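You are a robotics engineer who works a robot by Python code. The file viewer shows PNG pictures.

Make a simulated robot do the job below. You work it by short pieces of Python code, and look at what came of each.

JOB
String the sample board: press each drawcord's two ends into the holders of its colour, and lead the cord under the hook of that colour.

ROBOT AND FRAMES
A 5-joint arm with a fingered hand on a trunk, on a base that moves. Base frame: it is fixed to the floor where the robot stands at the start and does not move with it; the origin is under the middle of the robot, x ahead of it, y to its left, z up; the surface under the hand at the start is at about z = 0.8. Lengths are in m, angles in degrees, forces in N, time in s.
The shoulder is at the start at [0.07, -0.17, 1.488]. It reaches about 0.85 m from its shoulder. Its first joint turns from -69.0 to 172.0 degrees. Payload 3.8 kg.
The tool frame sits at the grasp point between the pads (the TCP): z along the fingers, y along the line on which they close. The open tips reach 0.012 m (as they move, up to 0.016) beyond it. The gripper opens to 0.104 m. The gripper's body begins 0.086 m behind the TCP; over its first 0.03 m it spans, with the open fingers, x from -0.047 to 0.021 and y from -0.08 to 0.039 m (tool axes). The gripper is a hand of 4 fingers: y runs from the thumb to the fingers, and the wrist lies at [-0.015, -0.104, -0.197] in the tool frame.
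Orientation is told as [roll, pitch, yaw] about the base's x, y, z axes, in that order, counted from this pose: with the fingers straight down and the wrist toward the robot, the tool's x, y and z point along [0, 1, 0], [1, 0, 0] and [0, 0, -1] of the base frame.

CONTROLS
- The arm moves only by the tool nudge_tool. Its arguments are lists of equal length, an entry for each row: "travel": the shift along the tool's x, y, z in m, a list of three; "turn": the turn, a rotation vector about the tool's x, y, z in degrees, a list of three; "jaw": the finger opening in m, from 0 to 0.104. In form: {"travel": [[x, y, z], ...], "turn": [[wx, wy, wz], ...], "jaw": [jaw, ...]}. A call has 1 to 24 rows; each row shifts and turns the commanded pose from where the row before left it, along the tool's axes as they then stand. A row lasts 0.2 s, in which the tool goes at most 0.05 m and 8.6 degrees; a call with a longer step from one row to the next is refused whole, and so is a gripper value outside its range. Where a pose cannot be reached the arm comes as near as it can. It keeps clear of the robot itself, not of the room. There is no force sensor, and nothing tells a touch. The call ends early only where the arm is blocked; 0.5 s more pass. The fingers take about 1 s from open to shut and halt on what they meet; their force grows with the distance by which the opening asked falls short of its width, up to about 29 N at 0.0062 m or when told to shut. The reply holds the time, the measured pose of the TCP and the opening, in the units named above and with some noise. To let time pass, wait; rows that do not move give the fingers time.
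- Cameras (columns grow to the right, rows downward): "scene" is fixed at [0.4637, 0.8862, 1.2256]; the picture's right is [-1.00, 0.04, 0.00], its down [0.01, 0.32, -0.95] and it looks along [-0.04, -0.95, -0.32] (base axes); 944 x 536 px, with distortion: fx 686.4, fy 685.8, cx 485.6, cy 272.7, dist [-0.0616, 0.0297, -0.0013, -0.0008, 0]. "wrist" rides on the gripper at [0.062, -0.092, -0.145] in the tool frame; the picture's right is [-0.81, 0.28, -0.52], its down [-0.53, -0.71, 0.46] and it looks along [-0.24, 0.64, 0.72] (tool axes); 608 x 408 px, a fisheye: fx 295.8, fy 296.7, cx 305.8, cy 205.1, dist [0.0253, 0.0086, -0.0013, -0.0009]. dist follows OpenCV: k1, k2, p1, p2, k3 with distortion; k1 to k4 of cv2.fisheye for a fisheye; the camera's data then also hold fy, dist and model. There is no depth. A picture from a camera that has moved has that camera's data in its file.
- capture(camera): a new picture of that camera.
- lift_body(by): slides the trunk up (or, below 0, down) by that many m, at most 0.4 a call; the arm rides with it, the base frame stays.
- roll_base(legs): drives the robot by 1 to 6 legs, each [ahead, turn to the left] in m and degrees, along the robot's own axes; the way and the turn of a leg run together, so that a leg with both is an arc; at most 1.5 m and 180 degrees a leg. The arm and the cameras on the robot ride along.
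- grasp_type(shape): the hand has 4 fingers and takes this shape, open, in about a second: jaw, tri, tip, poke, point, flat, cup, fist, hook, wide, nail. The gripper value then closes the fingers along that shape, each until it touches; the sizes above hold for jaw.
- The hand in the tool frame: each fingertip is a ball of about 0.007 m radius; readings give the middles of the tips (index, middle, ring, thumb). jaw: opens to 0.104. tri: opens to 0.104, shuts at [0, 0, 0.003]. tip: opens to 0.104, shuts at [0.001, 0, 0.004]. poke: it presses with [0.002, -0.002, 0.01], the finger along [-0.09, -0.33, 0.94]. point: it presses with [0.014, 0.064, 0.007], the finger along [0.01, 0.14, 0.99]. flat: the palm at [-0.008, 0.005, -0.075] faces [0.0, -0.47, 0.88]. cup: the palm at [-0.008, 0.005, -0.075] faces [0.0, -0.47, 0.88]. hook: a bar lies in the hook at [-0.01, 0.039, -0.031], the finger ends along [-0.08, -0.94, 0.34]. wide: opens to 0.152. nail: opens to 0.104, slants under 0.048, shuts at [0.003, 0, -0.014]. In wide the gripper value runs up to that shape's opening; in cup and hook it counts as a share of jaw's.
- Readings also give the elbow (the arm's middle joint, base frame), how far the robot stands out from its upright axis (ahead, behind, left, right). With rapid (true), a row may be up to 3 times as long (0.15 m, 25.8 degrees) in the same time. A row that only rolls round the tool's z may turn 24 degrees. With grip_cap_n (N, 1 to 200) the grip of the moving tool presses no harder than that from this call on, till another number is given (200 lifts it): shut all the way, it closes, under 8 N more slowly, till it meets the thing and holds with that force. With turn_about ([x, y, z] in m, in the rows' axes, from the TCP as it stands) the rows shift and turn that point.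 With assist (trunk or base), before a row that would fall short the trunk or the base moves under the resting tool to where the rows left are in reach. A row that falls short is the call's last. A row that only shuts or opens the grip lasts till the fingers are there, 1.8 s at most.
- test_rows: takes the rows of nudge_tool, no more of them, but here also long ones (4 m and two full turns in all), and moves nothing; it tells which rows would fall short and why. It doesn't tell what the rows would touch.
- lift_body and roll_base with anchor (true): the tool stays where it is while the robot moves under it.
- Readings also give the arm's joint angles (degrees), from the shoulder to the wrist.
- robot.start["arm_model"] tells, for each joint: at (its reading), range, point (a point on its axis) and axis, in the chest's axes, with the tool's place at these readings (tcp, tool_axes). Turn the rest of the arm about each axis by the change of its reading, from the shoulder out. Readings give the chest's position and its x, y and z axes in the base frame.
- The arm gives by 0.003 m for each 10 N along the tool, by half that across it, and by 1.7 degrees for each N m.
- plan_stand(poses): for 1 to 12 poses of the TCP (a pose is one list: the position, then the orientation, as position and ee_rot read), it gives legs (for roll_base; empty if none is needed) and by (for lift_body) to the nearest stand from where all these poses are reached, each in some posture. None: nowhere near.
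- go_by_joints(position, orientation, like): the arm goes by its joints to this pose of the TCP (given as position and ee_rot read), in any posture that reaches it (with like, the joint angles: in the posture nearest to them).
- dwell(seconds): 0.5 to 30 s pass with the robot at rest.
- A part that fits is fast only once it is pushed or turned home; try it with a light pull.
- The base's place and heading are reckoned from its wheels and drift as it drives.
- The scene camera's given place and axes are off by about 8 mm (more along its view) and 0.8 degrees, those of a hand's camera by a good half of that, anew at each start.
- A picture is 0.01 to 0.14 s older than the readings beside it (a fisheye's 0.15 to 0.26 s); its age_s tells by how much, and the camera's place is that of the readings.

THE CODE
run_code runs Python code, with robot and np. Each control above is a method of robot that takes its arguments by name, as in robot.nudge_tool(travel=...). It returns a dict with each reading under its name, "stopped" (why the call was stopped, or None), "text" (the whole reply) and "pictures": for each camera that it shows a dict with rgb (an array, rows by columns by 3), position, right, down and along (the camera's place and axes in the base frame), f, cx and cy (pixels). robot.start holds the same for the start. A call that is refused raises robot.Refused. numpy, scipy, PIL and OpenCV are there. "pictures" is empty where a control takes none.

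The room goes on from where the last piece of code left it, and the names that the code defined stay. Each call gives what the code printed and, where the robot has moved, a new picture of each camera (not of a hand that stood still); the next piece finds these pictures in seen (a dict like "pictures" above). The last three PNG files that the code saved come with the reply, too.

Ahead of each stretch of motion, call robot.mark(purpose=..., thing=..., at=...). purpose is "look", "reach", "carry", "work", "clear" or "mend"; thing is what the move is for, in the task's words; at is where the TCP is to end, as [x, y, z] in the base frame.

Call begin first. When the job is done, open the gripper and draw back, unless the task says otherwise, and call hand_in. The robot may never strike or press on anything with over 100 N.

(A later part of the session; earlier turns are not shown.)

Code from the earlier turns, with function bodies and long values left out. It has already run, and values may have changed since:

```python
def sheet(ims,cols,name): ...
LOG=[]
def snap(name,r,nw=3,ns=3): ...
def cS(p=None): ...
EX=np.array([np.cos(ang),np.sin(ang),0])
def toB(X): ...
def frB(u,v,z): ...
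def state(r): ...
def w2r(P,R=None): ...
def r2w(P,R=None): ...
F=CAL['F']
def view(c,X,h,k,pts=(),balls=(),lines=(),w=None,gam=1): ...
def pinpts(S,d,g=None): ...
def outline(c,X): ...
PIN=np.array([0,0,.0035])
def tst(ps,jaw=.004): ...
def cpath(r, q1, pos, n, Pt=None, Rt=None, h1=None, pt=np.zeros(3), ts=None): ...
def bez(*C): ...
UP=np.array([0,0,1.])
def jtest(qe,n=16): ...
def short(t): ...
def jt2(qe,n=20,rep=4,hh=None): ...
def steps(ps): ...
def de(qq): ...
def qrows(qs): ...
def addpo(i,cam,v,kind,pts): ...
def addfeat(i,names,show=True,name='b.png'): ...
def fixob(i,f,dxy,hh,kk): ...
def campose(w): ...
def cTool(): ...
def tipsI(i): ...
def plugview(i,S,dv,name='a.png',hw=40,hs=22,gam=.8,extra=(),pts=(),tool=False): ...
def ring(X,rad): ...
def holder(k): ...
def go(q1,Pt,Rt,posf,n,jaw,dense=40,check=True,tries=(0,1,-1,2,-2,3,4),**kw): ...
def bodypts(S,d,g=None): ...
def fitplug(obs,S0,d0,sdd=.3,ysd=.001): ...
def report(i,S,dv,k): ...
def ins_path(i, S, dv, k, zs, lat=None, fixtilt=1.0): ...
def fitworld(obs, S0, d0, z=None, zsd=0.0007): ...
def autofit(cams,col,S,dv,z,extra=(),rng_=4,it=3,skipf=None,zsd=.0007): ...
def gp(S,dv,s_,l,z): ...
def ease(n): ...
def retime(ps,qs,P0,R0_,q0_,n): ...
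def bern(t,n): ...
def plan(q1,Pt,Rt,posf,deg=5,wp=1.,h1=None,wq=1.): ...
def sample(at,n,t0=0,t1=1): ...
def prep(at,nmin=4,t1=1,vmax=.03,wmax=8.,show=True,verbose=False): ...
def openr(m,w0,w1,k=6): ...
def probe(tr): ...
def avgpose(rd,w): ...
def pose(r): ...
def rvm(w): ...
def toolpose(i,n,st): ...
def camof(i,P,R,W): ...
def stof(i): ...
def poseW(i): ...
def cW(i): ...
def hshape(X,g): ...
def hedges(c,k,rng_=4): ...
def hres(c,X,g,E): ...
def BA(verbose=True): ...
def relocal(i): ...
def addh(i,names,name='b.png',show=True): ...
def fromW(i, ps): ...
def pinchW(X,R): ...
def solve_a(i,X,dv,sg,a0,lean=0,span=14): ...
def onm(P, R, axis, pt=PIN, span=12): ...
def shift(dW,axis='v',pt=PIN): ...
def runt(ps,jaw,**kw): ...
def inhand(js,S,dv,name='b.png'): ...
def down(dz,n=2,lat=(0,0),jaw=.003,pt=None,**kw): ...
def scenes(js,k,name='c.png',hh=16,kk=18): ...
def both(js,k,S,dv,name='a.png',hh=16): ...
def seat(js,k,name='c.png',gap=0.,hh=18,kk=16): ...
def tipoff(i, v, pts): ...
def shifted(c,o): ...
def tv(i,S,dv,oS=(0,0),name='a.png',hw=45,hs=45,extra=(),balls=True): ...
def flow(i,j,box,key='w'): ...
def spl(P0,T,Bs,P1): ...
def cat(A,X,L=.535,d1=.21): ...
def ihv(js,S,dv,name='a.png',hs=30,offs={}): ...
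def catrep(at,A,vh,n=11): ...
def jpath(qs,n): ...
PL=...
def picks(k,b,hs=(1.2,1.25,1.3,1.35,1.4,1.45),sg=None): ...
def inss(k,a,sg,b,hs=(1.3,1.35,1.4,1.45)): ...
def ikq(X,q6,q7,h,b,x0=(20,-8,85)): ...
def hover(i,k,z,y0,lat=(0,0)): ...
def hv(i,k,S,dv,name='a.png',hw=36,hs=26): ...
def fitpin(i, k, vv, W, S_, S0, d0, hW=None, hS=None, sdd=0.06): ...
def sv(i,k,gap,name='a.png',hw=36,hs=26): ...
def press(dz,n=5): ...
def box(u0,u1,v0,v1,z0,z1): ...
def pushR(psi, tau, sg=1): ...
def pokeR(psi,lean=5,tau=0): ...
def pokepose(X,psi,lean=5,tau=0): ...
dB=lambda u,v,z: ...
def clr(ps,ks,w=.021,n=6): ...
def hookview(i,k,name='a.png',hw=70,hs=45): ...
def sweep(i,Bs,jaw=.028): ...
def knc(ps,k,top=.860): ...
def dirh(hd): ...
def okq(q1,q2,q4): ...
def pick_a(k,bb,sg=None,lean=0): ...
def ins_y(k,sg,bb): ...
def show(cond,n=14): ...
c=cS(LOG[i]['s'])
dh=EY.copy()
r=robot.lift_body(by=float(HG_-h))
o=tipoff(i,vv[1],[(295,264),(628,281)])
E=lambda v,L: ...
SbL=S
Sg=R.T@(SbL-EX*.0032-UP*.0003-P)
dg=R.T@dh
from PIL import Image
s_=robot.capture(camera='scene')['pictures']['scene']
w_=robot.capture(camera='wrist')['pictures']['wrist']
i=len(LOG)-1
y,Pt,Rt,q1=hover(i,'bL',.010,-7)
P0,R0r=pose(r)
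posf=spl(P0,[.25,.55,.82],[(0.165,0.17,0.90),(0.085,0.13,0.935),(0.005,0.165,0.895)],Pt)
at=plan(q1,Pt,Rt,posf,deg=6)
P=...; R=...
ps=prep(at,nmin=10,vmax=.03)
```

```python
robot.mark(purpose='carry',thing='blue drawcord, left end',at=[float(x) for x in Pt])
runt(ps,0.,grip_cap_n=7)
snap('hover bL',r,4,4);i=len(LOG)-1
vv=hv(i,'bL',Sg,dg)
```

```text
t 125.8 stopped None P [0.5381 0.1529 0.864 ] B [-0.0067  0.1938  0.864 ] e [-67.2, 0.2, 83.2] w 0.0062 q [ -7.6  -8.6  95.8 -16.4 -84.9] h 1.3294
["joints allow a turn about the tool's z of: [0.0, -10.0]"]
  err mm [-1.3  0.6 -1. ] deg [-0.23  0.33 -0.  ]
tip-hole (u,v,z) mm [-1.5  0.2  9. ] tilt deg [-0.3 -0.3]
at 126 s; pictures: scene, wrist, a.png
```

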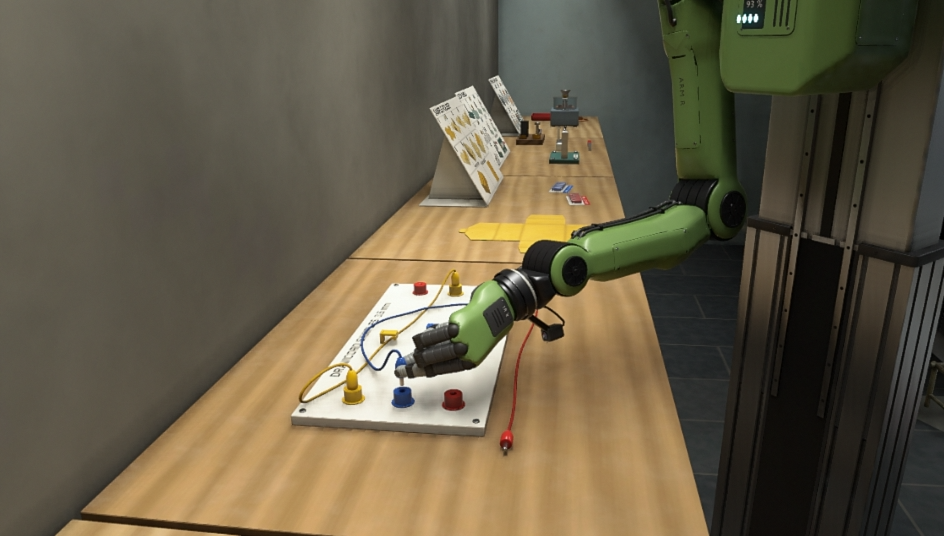

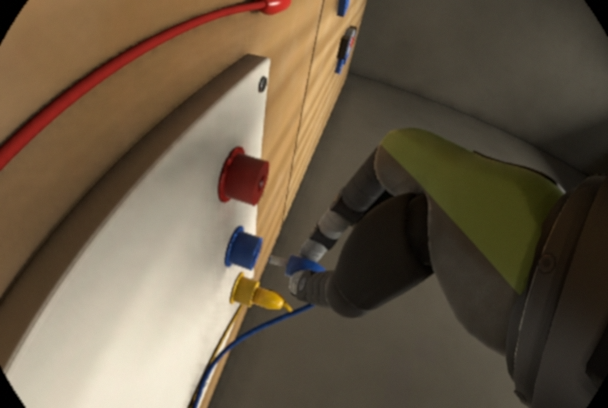

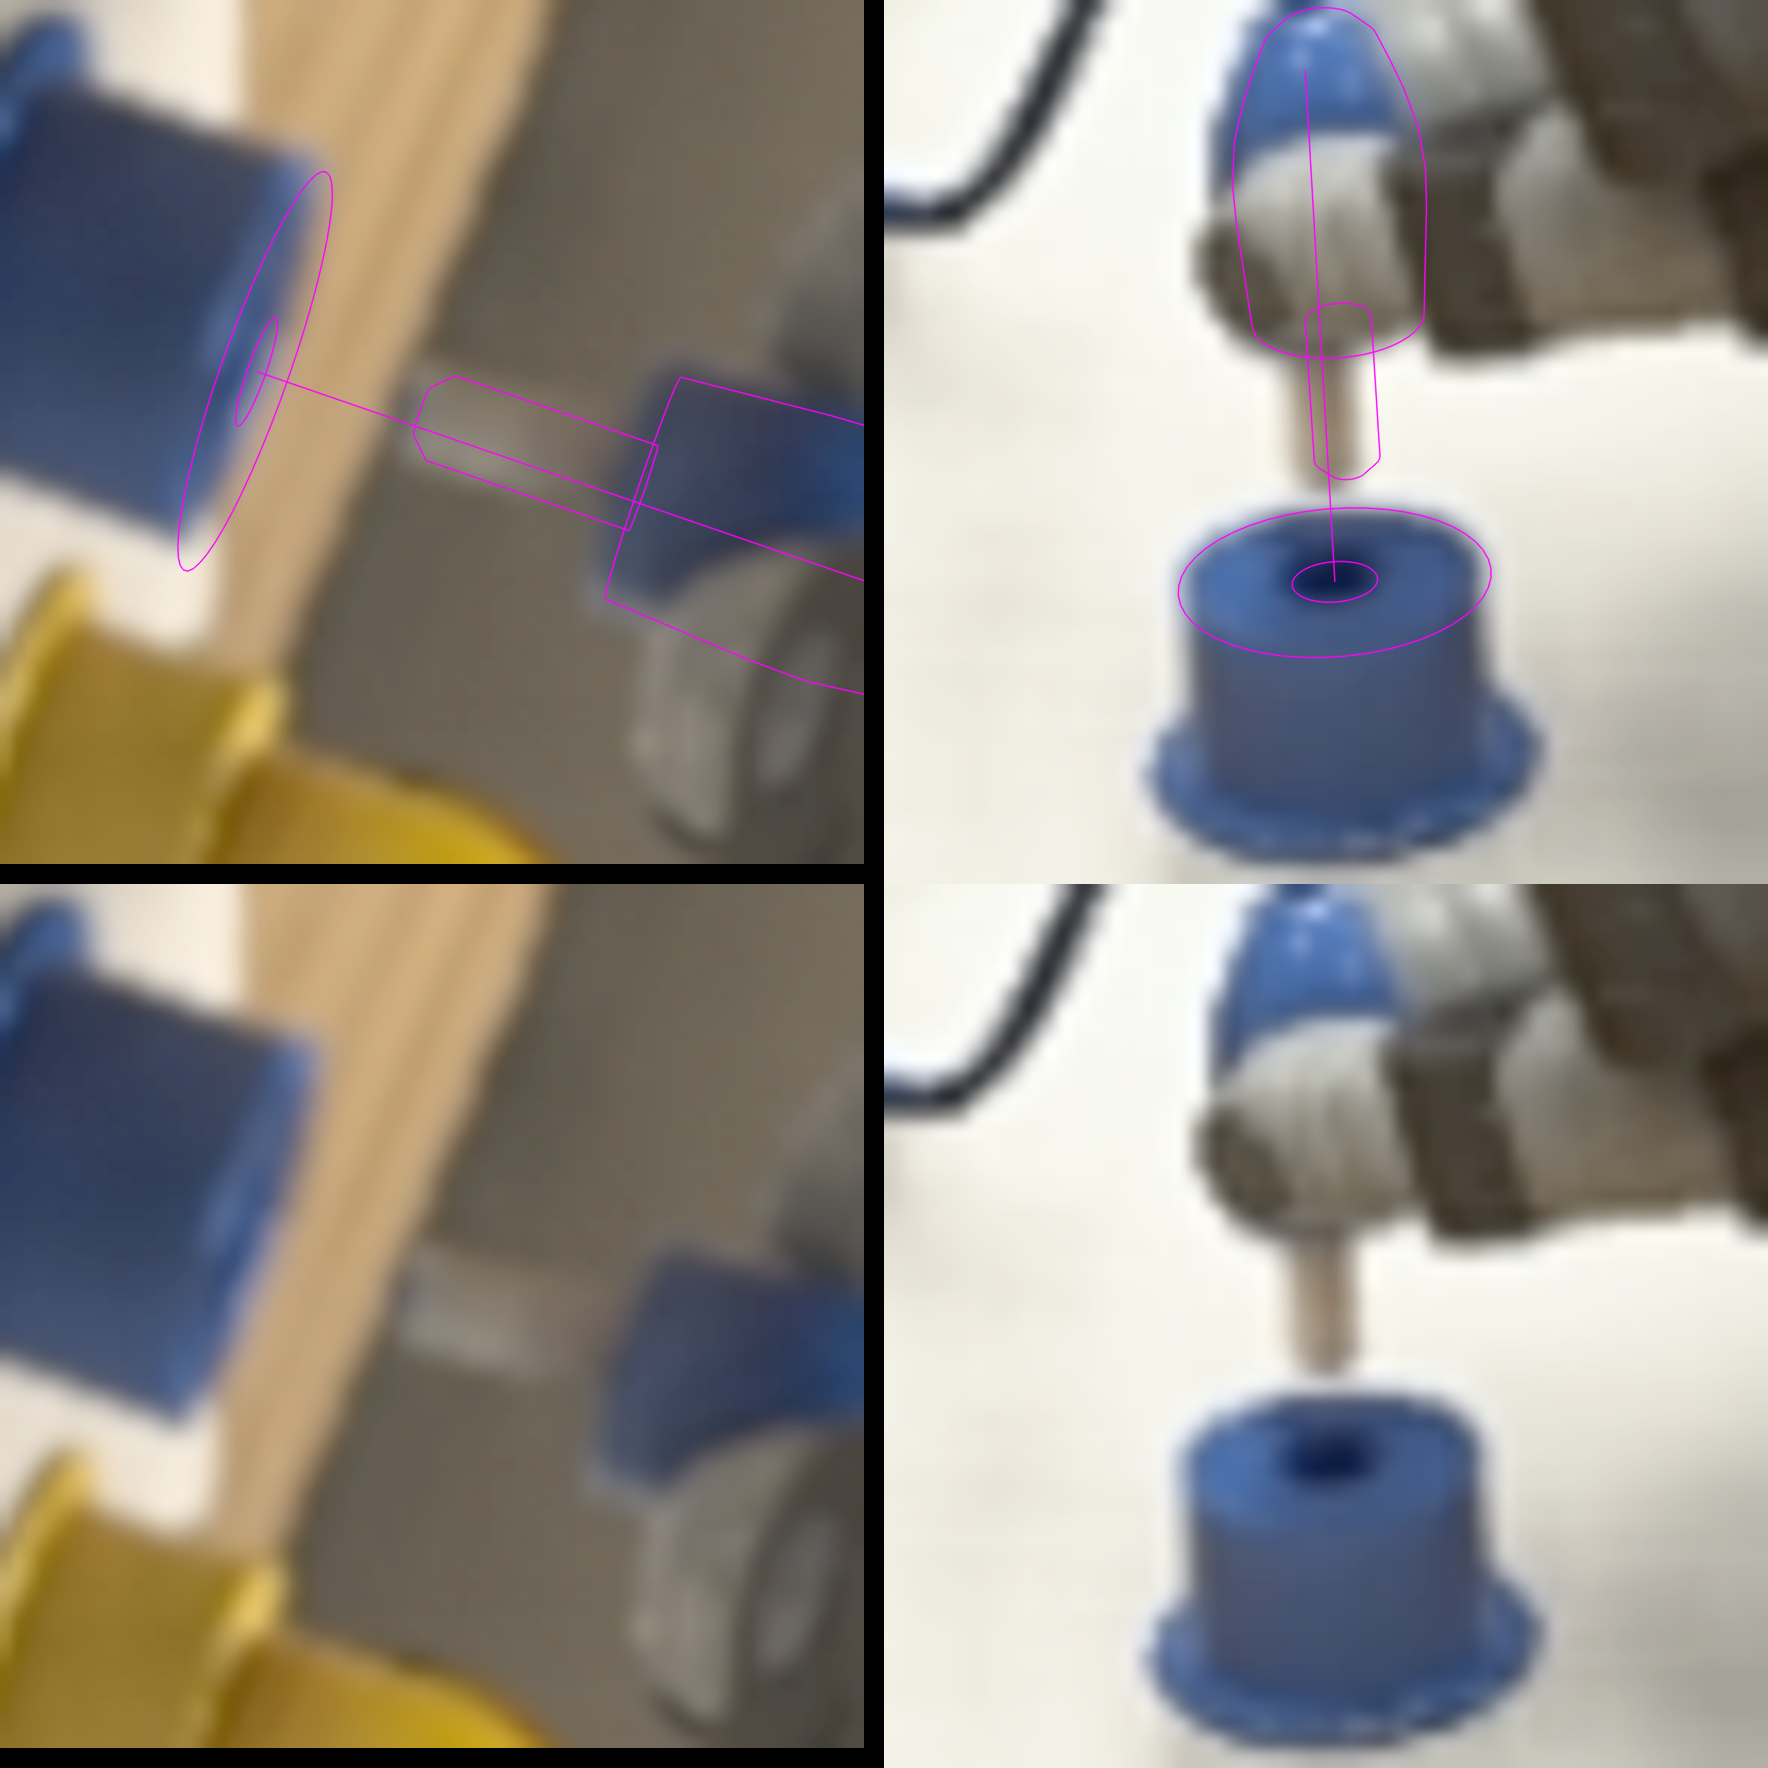

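```python
S1,d1=fitpin(i,'bL',vv,dict(pin=[(450,428),(500,445),(560,464)],tip=[(400,413)],sh=[(622,485)]),dict(pin=[(438,380),(441,420),(443,460)],tip=[(444,486)],edge=[(328,170),(331,130),(343,80),(360,35),(497,50)]),Sg,dg,hW=(243,351),hS=(446,577))
print(Sg,dg)
c=cS(LOG[i]['s']);P,R=poseW(i)
o=[view(c,F['hbL']+UP*.022,36,12,gam=.8,lines=[outline(c,bodypts(P+R@S1,R@d1)),outline(c,pinpts(P+R@S1,R@d1))],balls=[(t,.007) for t in tipsI(i)[[0,3]]]),view(c,frB(0,0.03,.83),130,3,w=150)]
c=cW(i);o.append(view(c,F['hbL']+UP*.025,44,10,gam=.6,lines=[outline(c,bodypts(P+R@S1,R@d1)),outline(c,pinpts(P+R@S1,R@d1))],balls=[(t,.007) for t in tipsI(i)[[0,3]]]))
sheet(o,2,'a.png')
```

```text
cost 2.5 S [ 0.0099 -0.0043  0.0109] d [ 0.9215 -0.0088  0.3883] pinch s 12.0 axis off [-1.2 -4.2  2.8]
tip-hole (u,v,z) mm [-0.2 -0.3  8.7] tilt deg [ 0.1 -0.7]
[ 0.01   -0.0038  0.0097] [ 0.9239 -0.0018  0.3827]
Traceback (most recent call last):
  File "code159", line 3, in <module>
    c=cS(LOG[i]['s']);P,R=poseW(i)
  File "code13", line 43, in cS
    def cS(p=None): q=adj(S1,CAL['S'][:3],CAL['S'][3:]);q['rgb']=(p or S1)['rgb'];return q
                      ~~~^^^^^^^^^^^^^^^^^^^^^^^^^^^^^^
  File "code13", line 10, in adj
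    q=dict(p);R=Rof(p);pos=p['position']+R@dt;R=R@Rot.from_rotvec(dr).as_matrix()
TypeError: cannot convert dictionary update sequence element #0 to a sequence
at 126 s; pictures: none, as the robot has not moved
```

```python
Sn,dn_=S1.copy(),d1.copy()
S1=LOG[i]['s'];print({k:v for k,v in S1.items() if k!='rgb'}, robot.start['pictures']['scene']['position'])
c=cS(LOG[i]['s']);P,R=poseW(i)
o=[view(c,F['hbL']+UP*.022,36,12,gam=.8,lines=[outline(c,bodypts(P+R@Sn,R@dn_)),outline(c,pinpts(P+R@Sn,R@dn_))],balls=[(t,.007) for t in tipsI(i)[[0,3]]]),view(c,frB(0,0.03,.83),130,3,w=150)]
c=cW(i);o.append(view(c,F['hbL']+UP*.025,44,10,gam=.6,lines=[outline(c,bodypts(P+R@Sn,R@dn_)),outline(c,pinpts(P+R@Sn,R@dn_))],balls=[(t,.007) for t in tipsI(i)[[0,3]]]))
sheet(o,2,'a.png');print(r['fingertips'])
```

```text
{'position': array([0.4637, 0.8862, 1.2256]), 'right': array([-0.9992,  0.0402, -0.    ]), 'down': array([ 0.0127,  0.3156, -0.9488]), 'along': array([-0.0381, -0.948 , -0.3158]), 'f': 686.4, 'cx': 485.6, 'cy': 272.7, 'fy': 685.8, 'dist': array([-0.0616,  0.0297, -0.0013, -0.0008,  0.    ]), 'model': 'radial', 'age_s': 0.041, 'r': {'stopped': None, 'text': 'taken', 'taken': '', 'pictures': {'scene': {'position': array([0.4637, 0.8862, 1.2256]), 'right': array([-0.9992,  0.0402,  0.    ]), 'down': array([ 0.0127,  0.3156, -0.9488]), 'along': array([-0.0381, -0.948 , -0.3158]), 'f': 686.4, 'cx': 485.6, 'cy': 272.7, 'fy': 685.8, 'dist': array([-0.0616,  0.0297, -0.0013, -0.0008,  0.    ]), 'model': 'radial', 'age_s': 0.041, 'rgb': array([[[113, 108,  95],
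        [113, 108,  95],
        [114, 109,  96],
        ...,
        [ 27,  30,  17],
        [ 29,  31,  19],
        [ 29,  30,  18]],

       [[113, 108,  94],
        [114, 110,  96],
        [113, 109,  95],
        ...,
        [ 28,  30,  17],
        [ 28,  30,  18],
        [ 28,  29,  17]],

       [[113, 109,  94],
        [114, 110,  95],
        [112, 108,  94],
        ...,
        [ 27,  28,  17],
        [ 28,  30,  18],
        [ 29,  31,  19]],

       ...,

       [[ 90,  83,  69],
        [ 89,  81,  68],
        [ 89,  81,  68],
        ...,
        [ 43,  46,  47],
        [ 43,  46,  46],
        [ 41,  44,  44]],

       [[ 90,  82,  69],
        [ 89,  81,  68],
        [ 88,  81,  68],
        ...,
        [ 44,  47,  47],
        [ 43,  46,  46],
        [ 42,  46,  45]],

       [[ 89,  83,  68],
        [ 89,  82,  68],
        [ 88,  81,  67],
        ...,
        [ 45,  47,  47],
        [ 44,  47,  47],
        [ 43,  47,  46]]], shape=(536, 944, 3), dtype=uint8)}}}} [0.4637 0.8862 1.2256]
[[0.0012, 0.0076, 0.0043], [-0.0075, -0.0014, -0.0578], [-0.025, -0.0038, -0.0643], [0.0009, -0.0155, 0.0031]]
at 126 s; pictures: a.png
```

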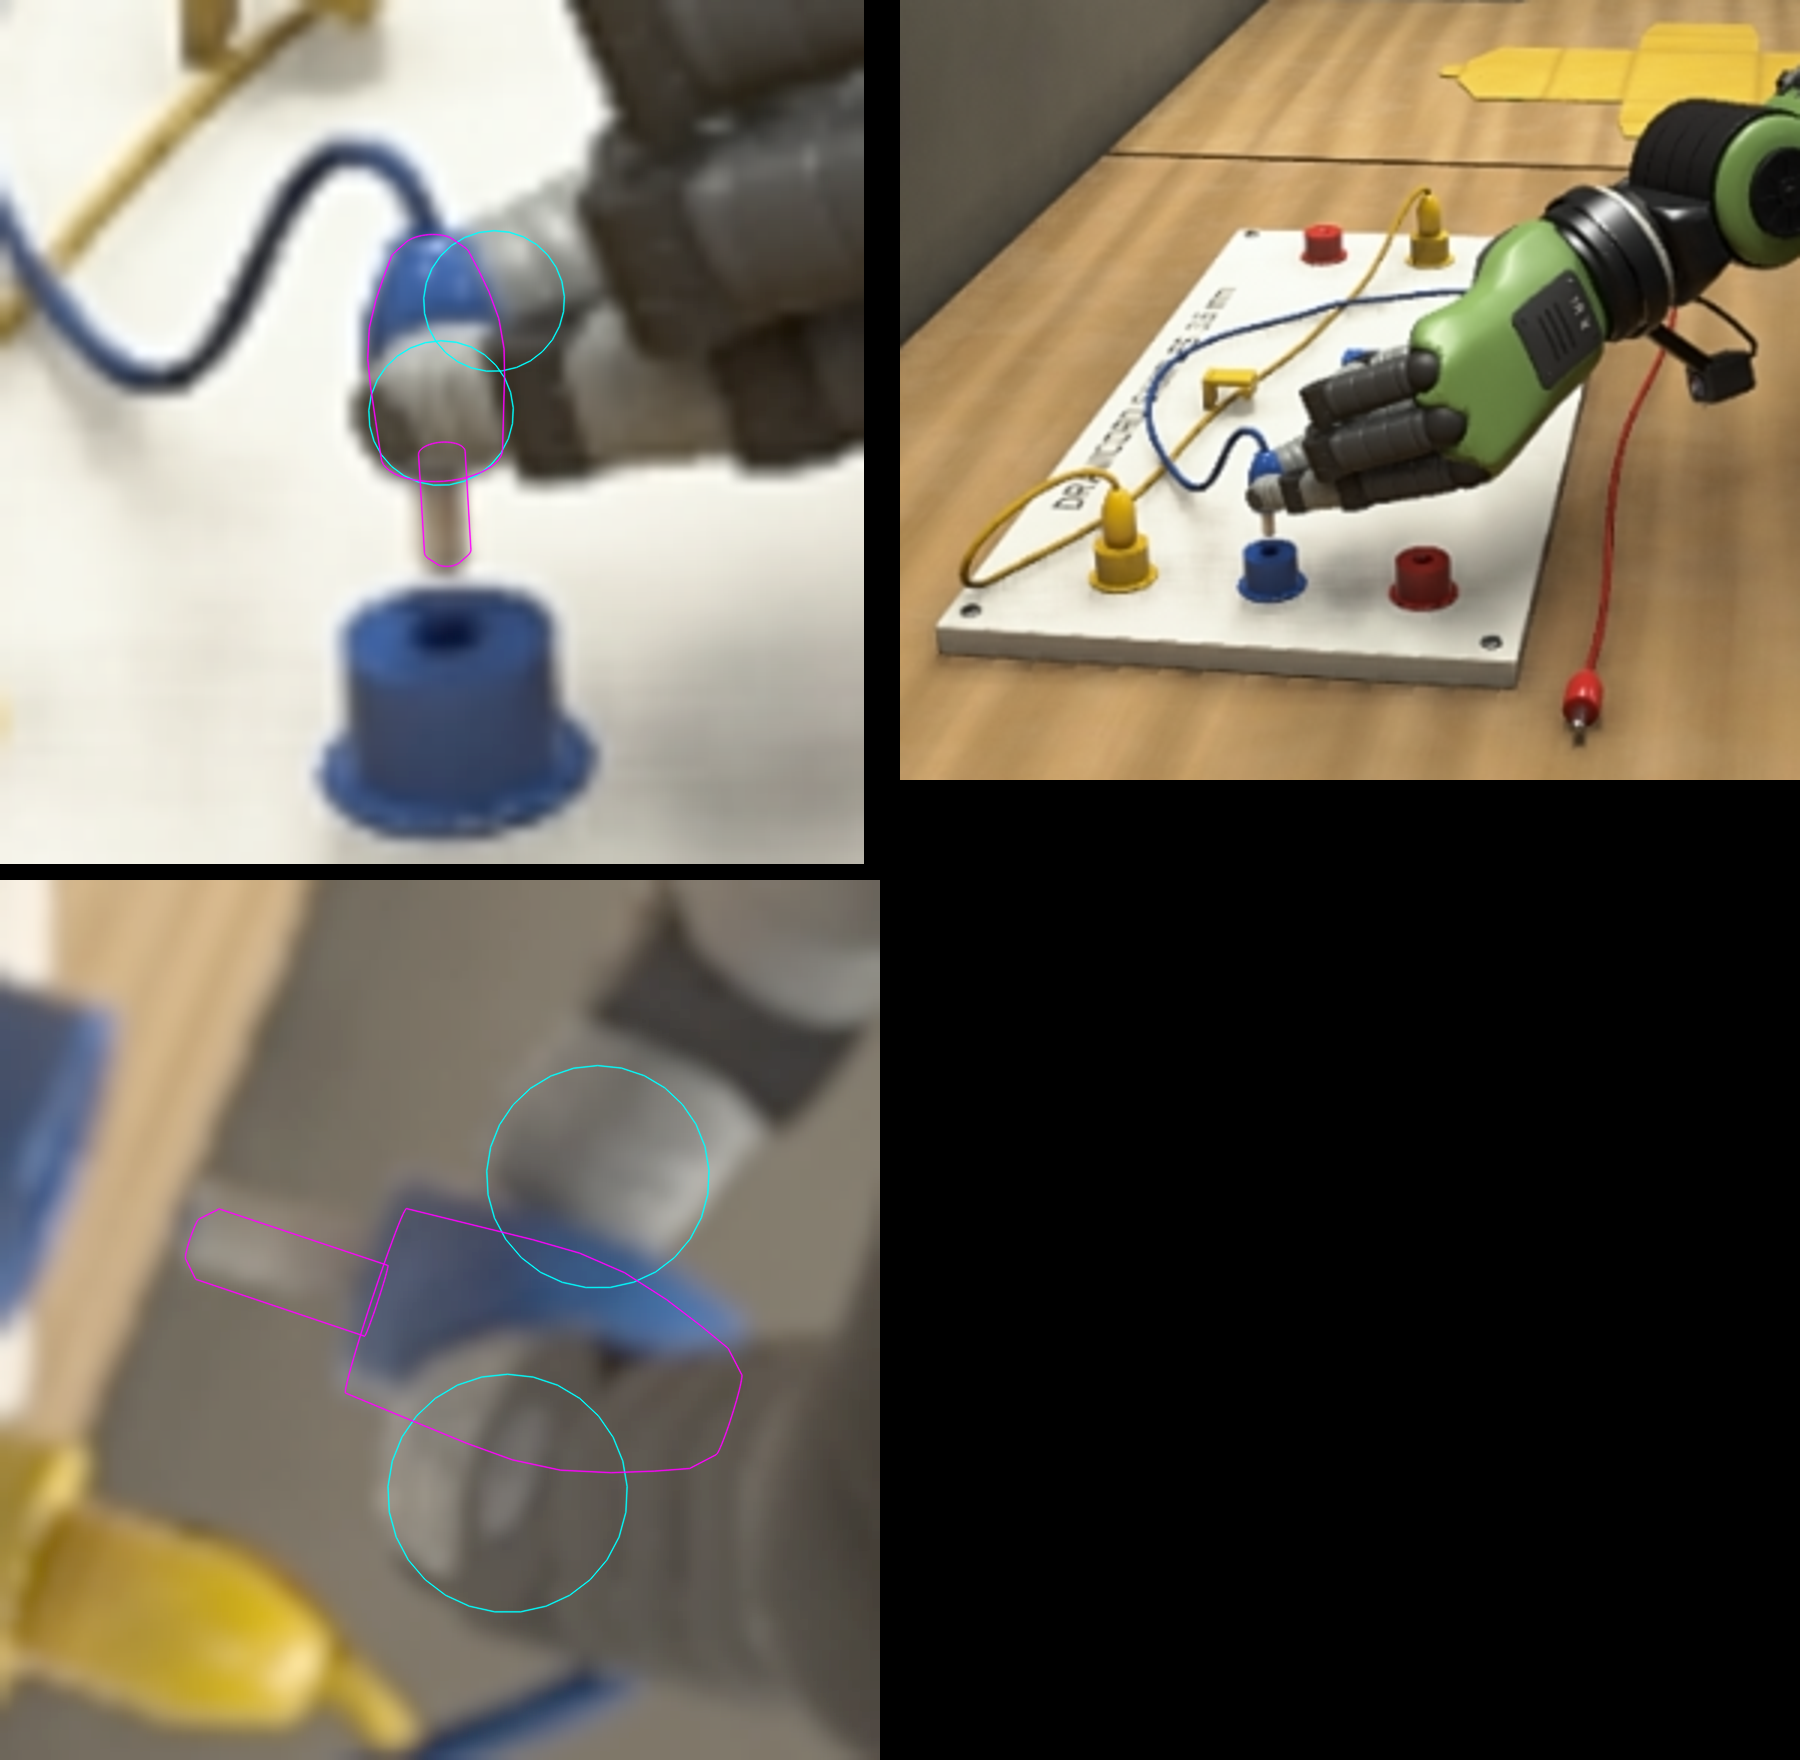

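```python
Sg,dg=Sn,dn_
robot.mark(purpose='work',thing='blue drawcord, left end into its holder',at=[float(x) for x in pose(r)[0]-[0,0,.021]])
down(.012,n=3,lat=(.0002,.0003),jaw=0.)
snap('mouth bL',r,4,4);i=len(LOG)-1
vv=hv(i,'bL',Sg,dg);print(r['fingertips'])
```

```text
turns [ 0. -0. -0.]
t 126.9 stopped None P [0.5389 0.1528 0.8533] B [-0.0059  0.1938  0.8533] e [-67.7, 0.0, 83.2] w 0.0073 q [ -7.2  -8.2  92.9 -13.4 -84.6] h 1.3295
["joints allow a turn about the tool's z of: [0.0, -10.0]"]
  err mm [ 0.6 -0.4  1.3] deg [ 0.13 -0.49  0.01]
tip-hole (u,v,z) mm [ 0.8 -0.2 -2. ] tilt deg [ 0.6 -0.5]
[[0.002, 0.0086, 0.0032], [-0.0075, -0.0014, -0.0578], [-0.025, -0.0038, -0.0643], [0.0016, -0.0151, 0.0033]]
at 127 s; pictures: scene, wrist, a.png
```

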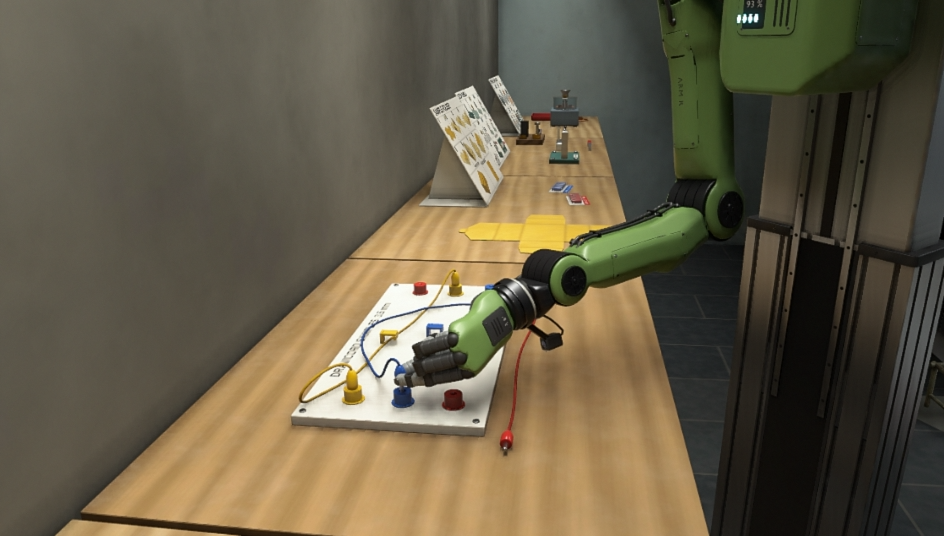

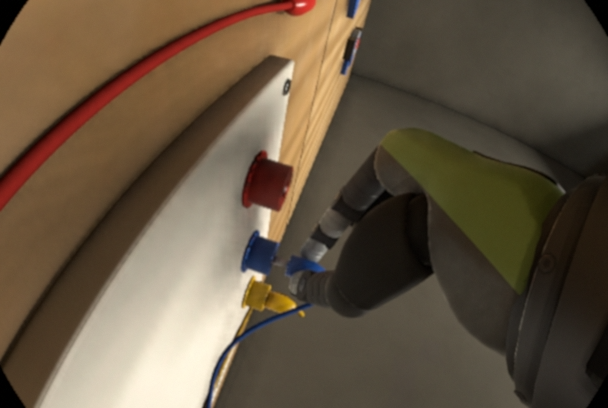

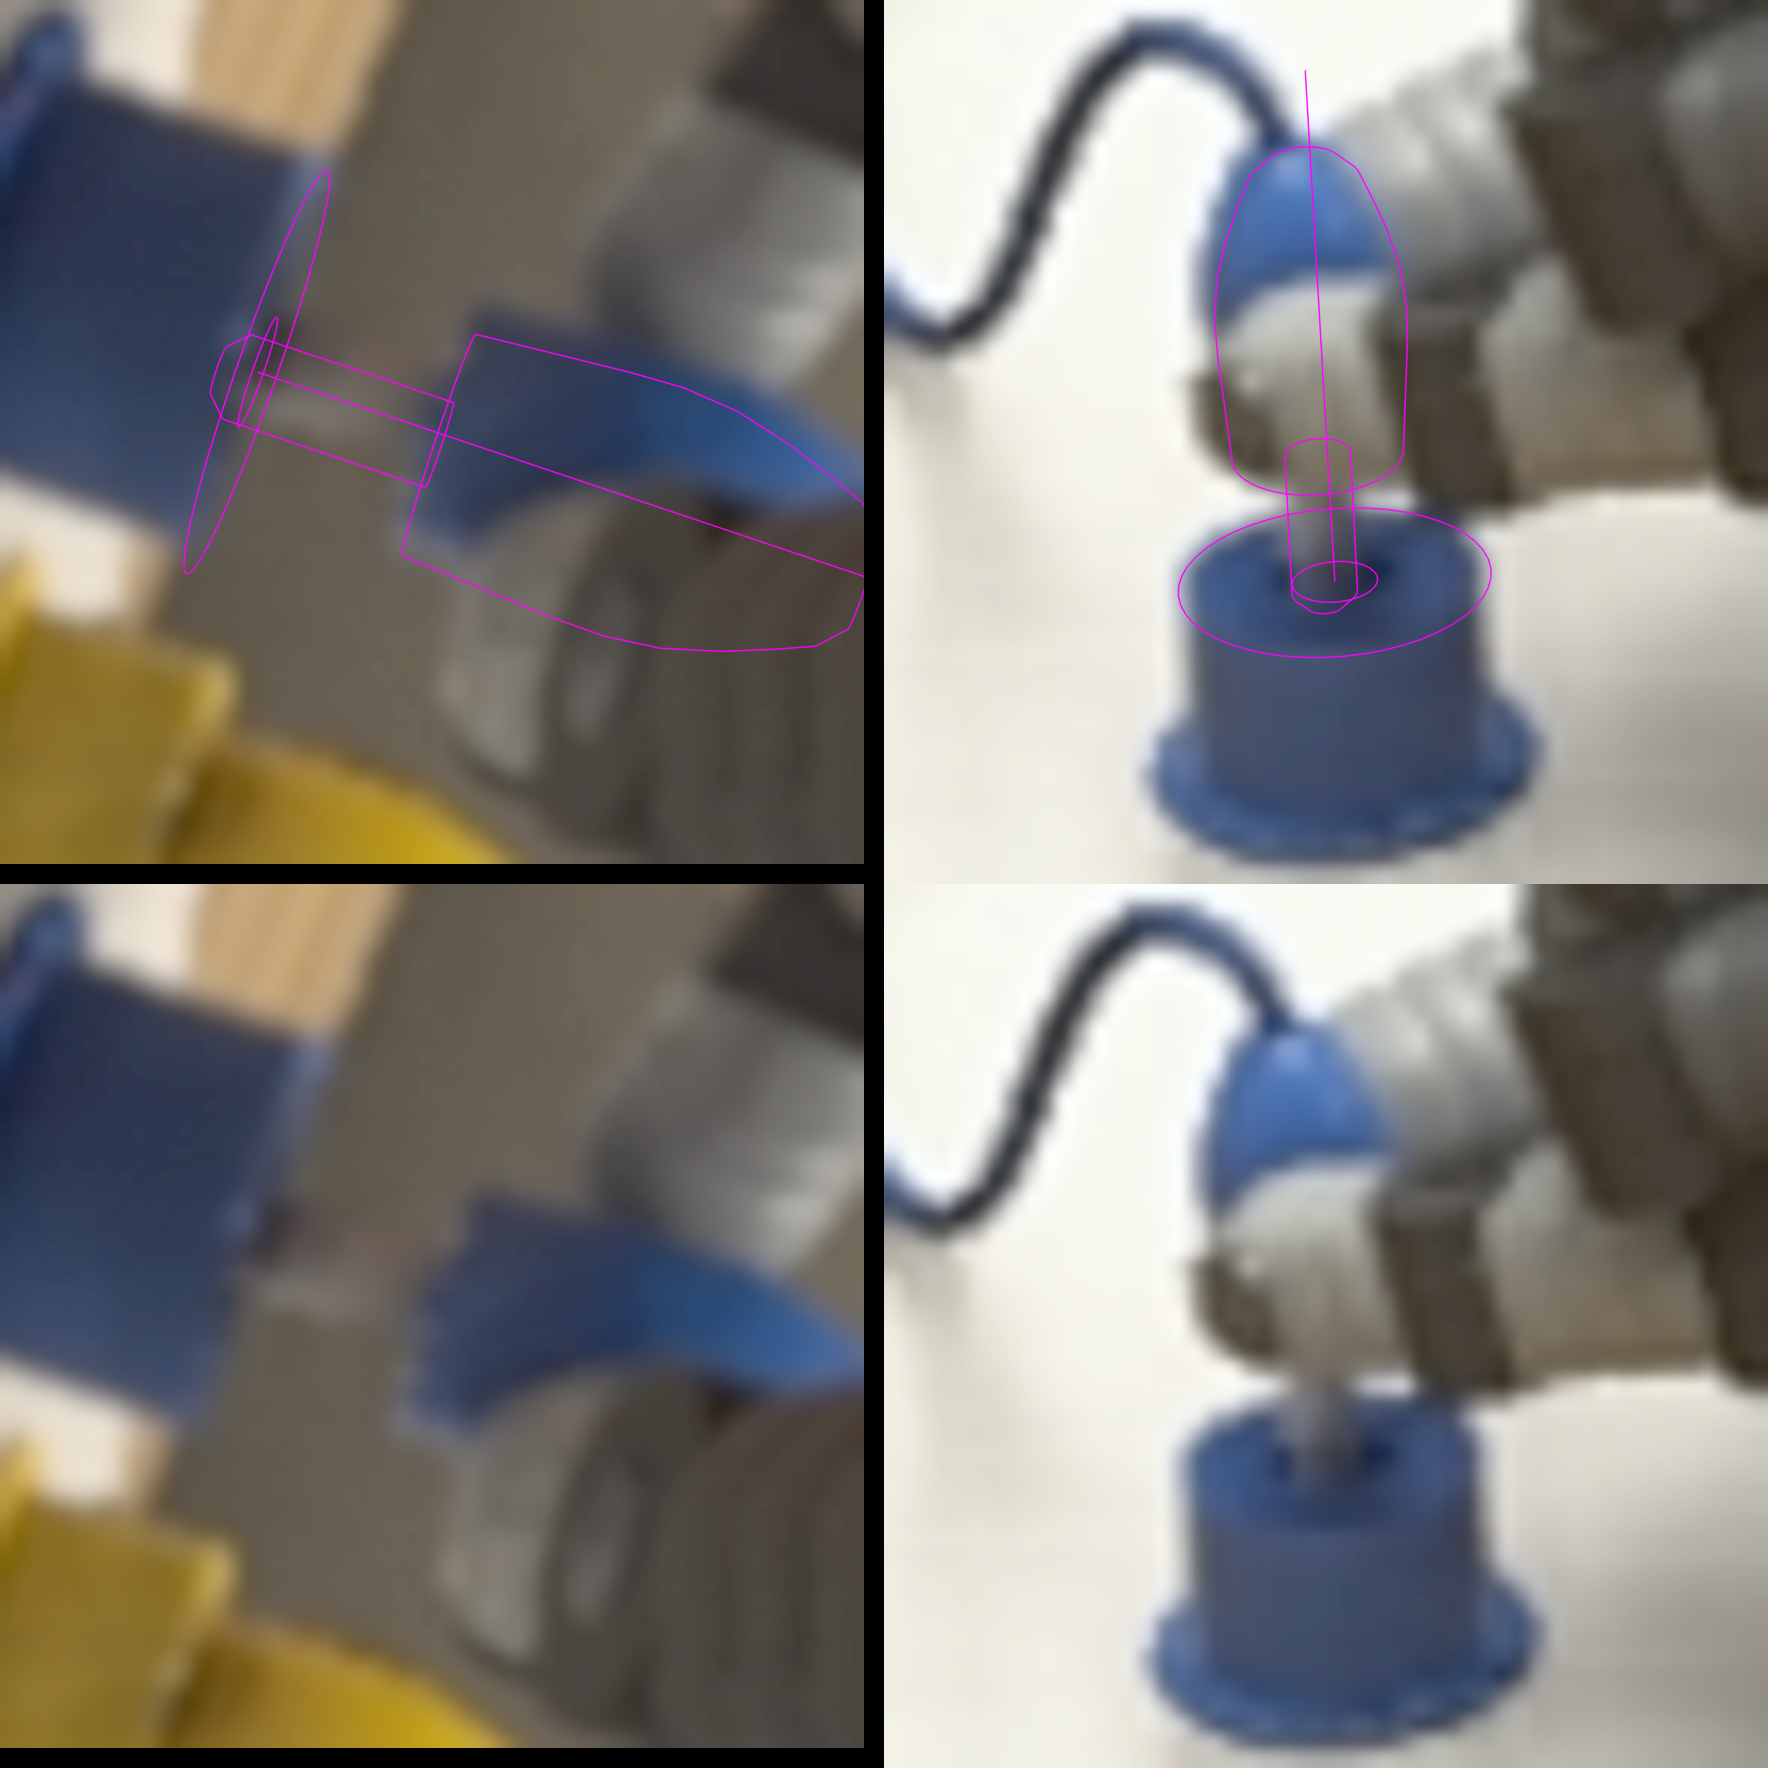

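```python
down(.006,n=3,lat=(-.0008,-.0005),jaw=0.,grip_cap_n=14)
snap('dip bL',r,4,4);i=len(LOG)-1
vv=hv(i,'bL',Sg,dg);print(r['fingertips'])
```

```text
turns [-0. -0. -0.]
t 128.1 stopped None P [0.5376 0.1523 0.8487] B [-0.007   0.1931  0.8487] e [-67.7, -0.1, 83.1] w 0.0061 q [ -7.2  -8.1  91.8 -12.2 -84.6] h 1.3295
["joints allow a turn about the tool's z of: [0.0, -20.0]"]
  err mm [-0.4 -0.1  1.5] deg [ 0.08 -0.1  -0.05]
tip-hole (u,v,z) mm [-0.3 -0.8 -6.5] tilt deg [ 0.6 -0.4]
[[0.0007, 0.0085, 0.0038], [-0.0075, -0.0014, -0.0578], [-0.025, -0.0038, -0.0643], [-0.0005, -0.0128, 0.003]]
at 128 s; pictures: scene, wrist, a.png
```

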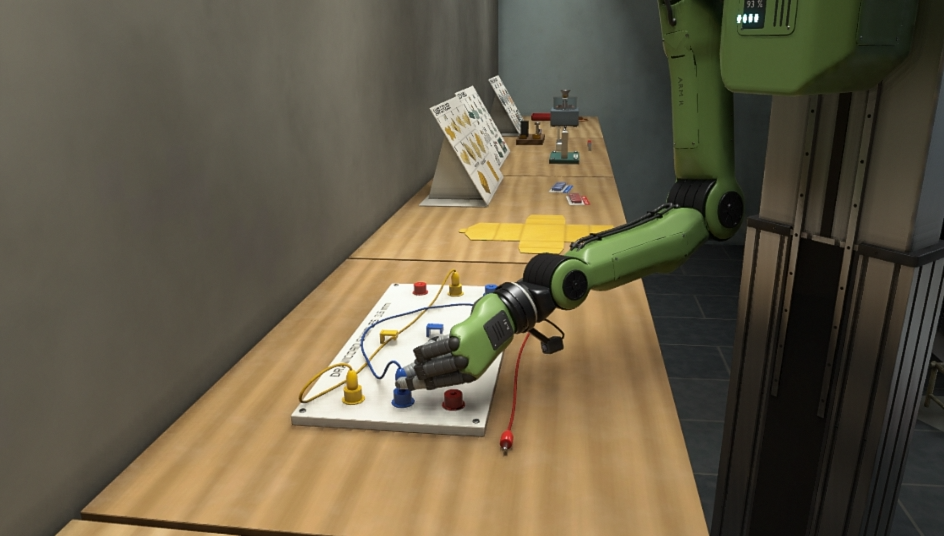

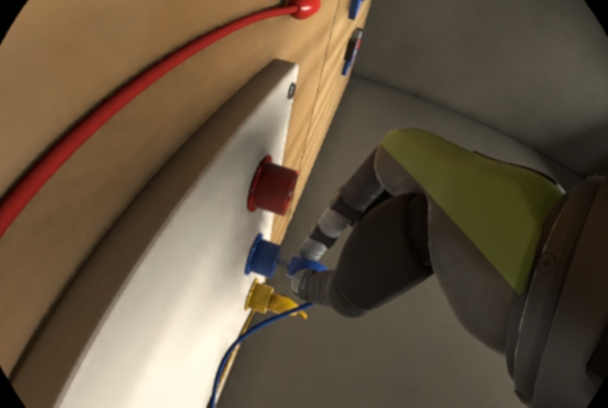

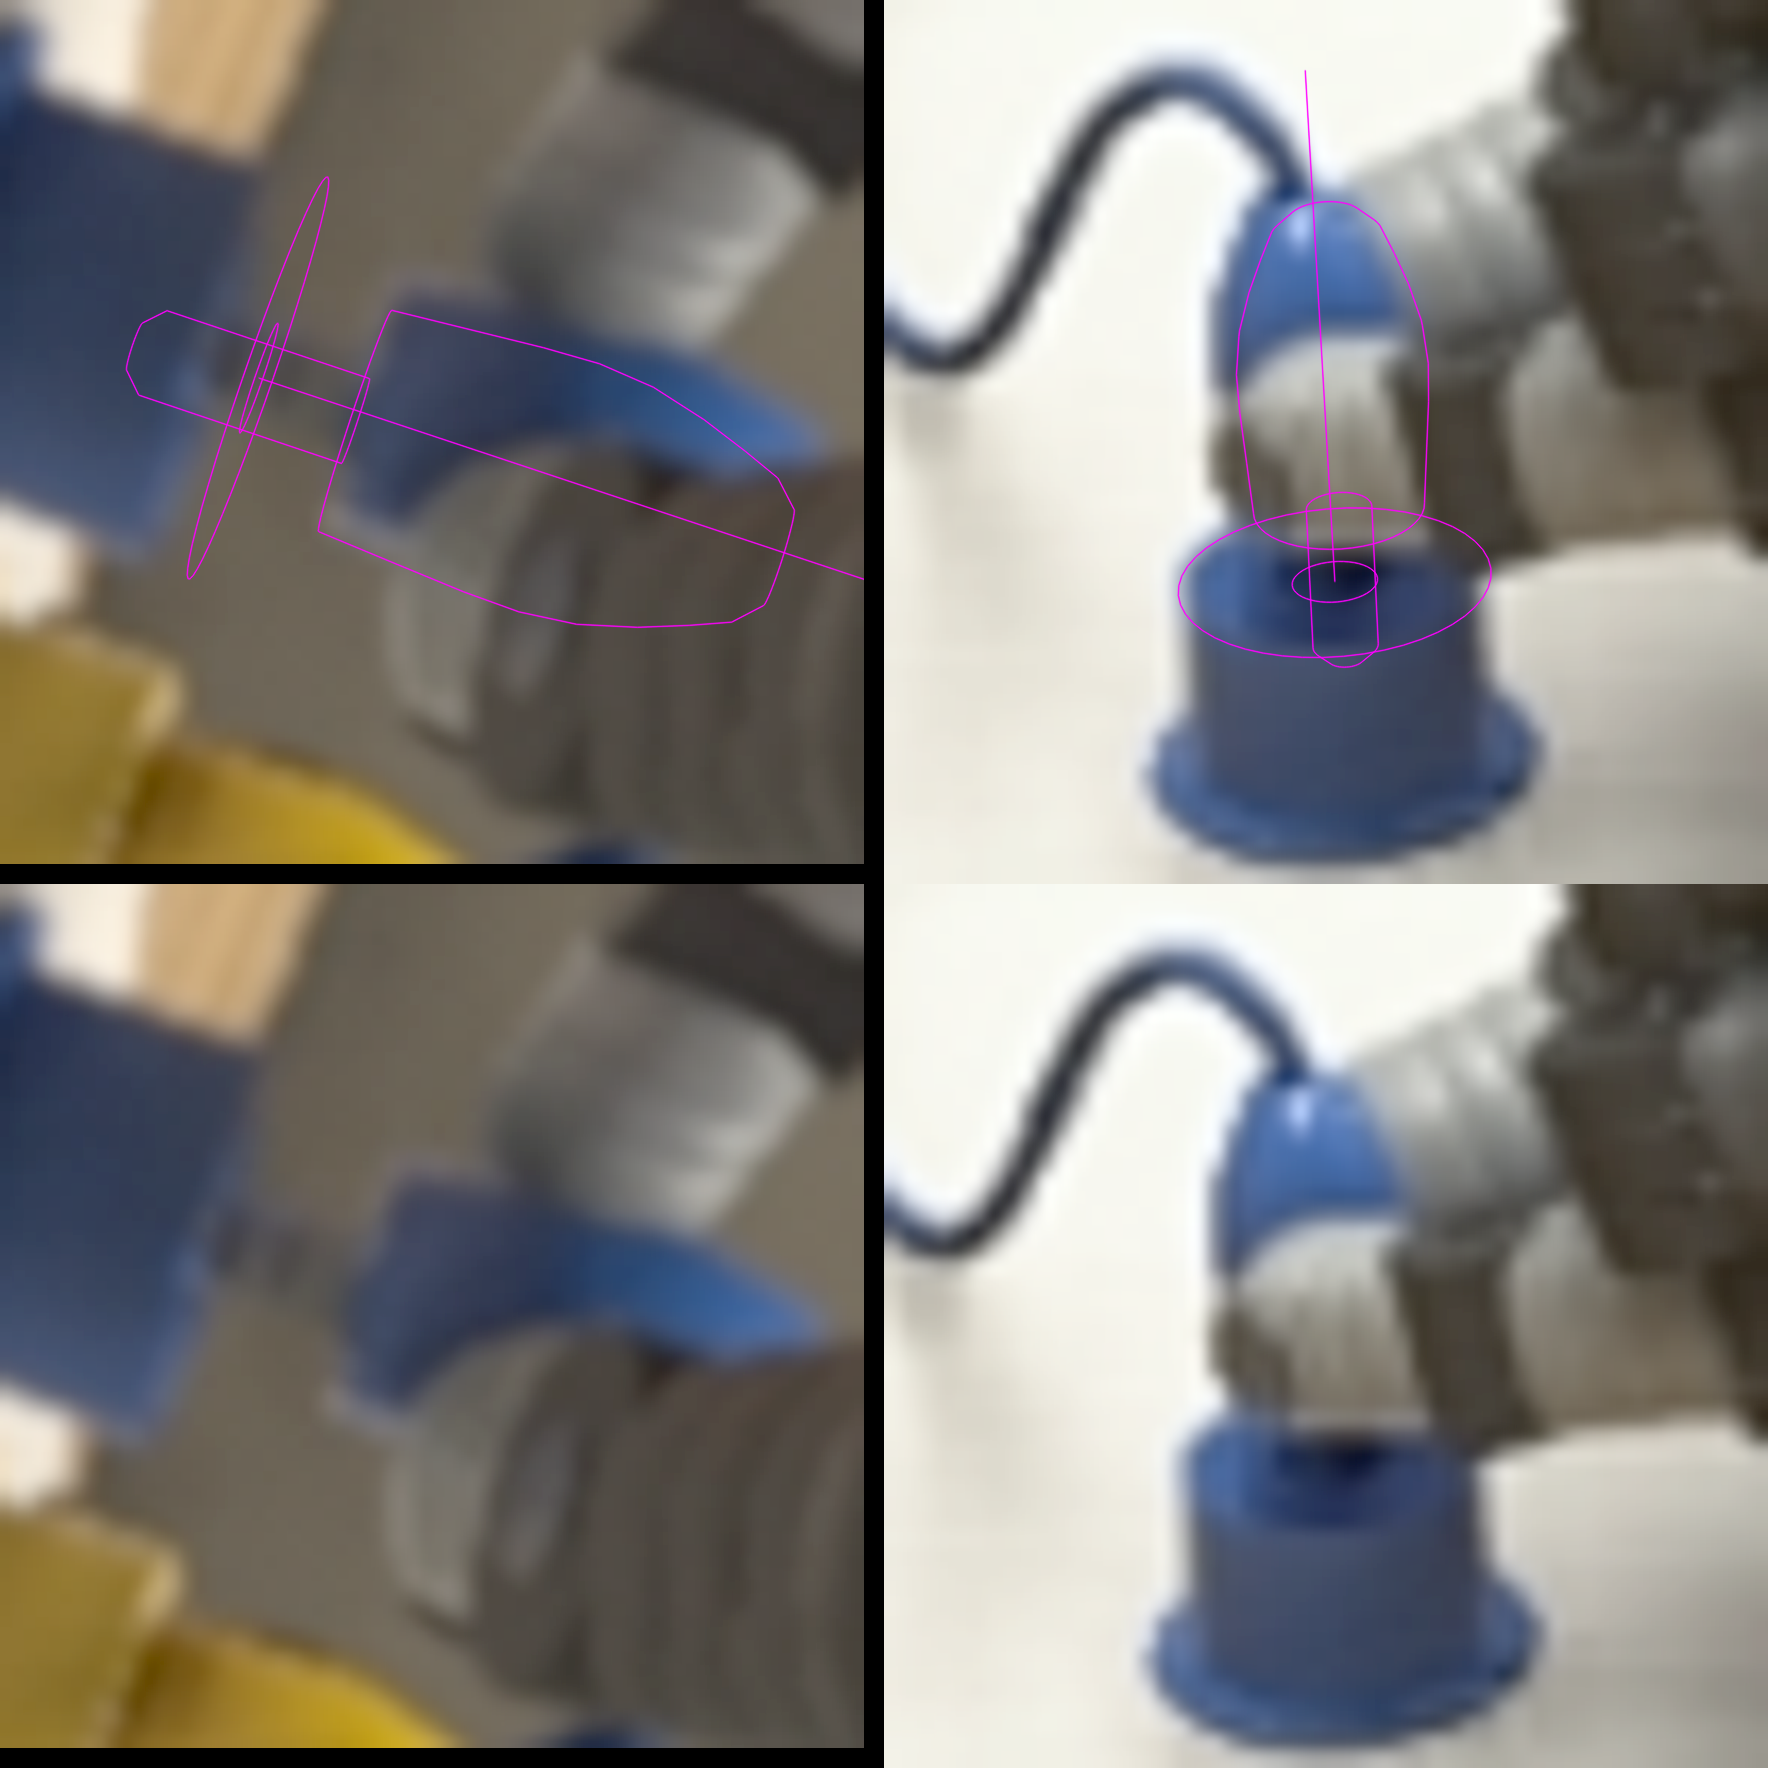

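```python
snap('dip bL2',r,4,4);i=len(LOG)-1
o=[]
for j in (i-2,i-1,i):
    c=cW(j);o.append(Image.fromarray((255*(np.array(Image.fromarray(c['rgb'].astype(np.uint8)).crop((235,225,335,325)).resize((600,600),Image.BICUBIC))/255.)**.6).astype(np.uint8)))
for j in (i-2,i-1,i):
    o.append(view(cS(LOG[j]['s']),F['hbL']+UP*.015,30,10,gam=.8))
sheet(o,3,'a.png');print(LOG[i]['w']['age_s'])
```

```text
0.214
at 128 s; pictures: a.png
```

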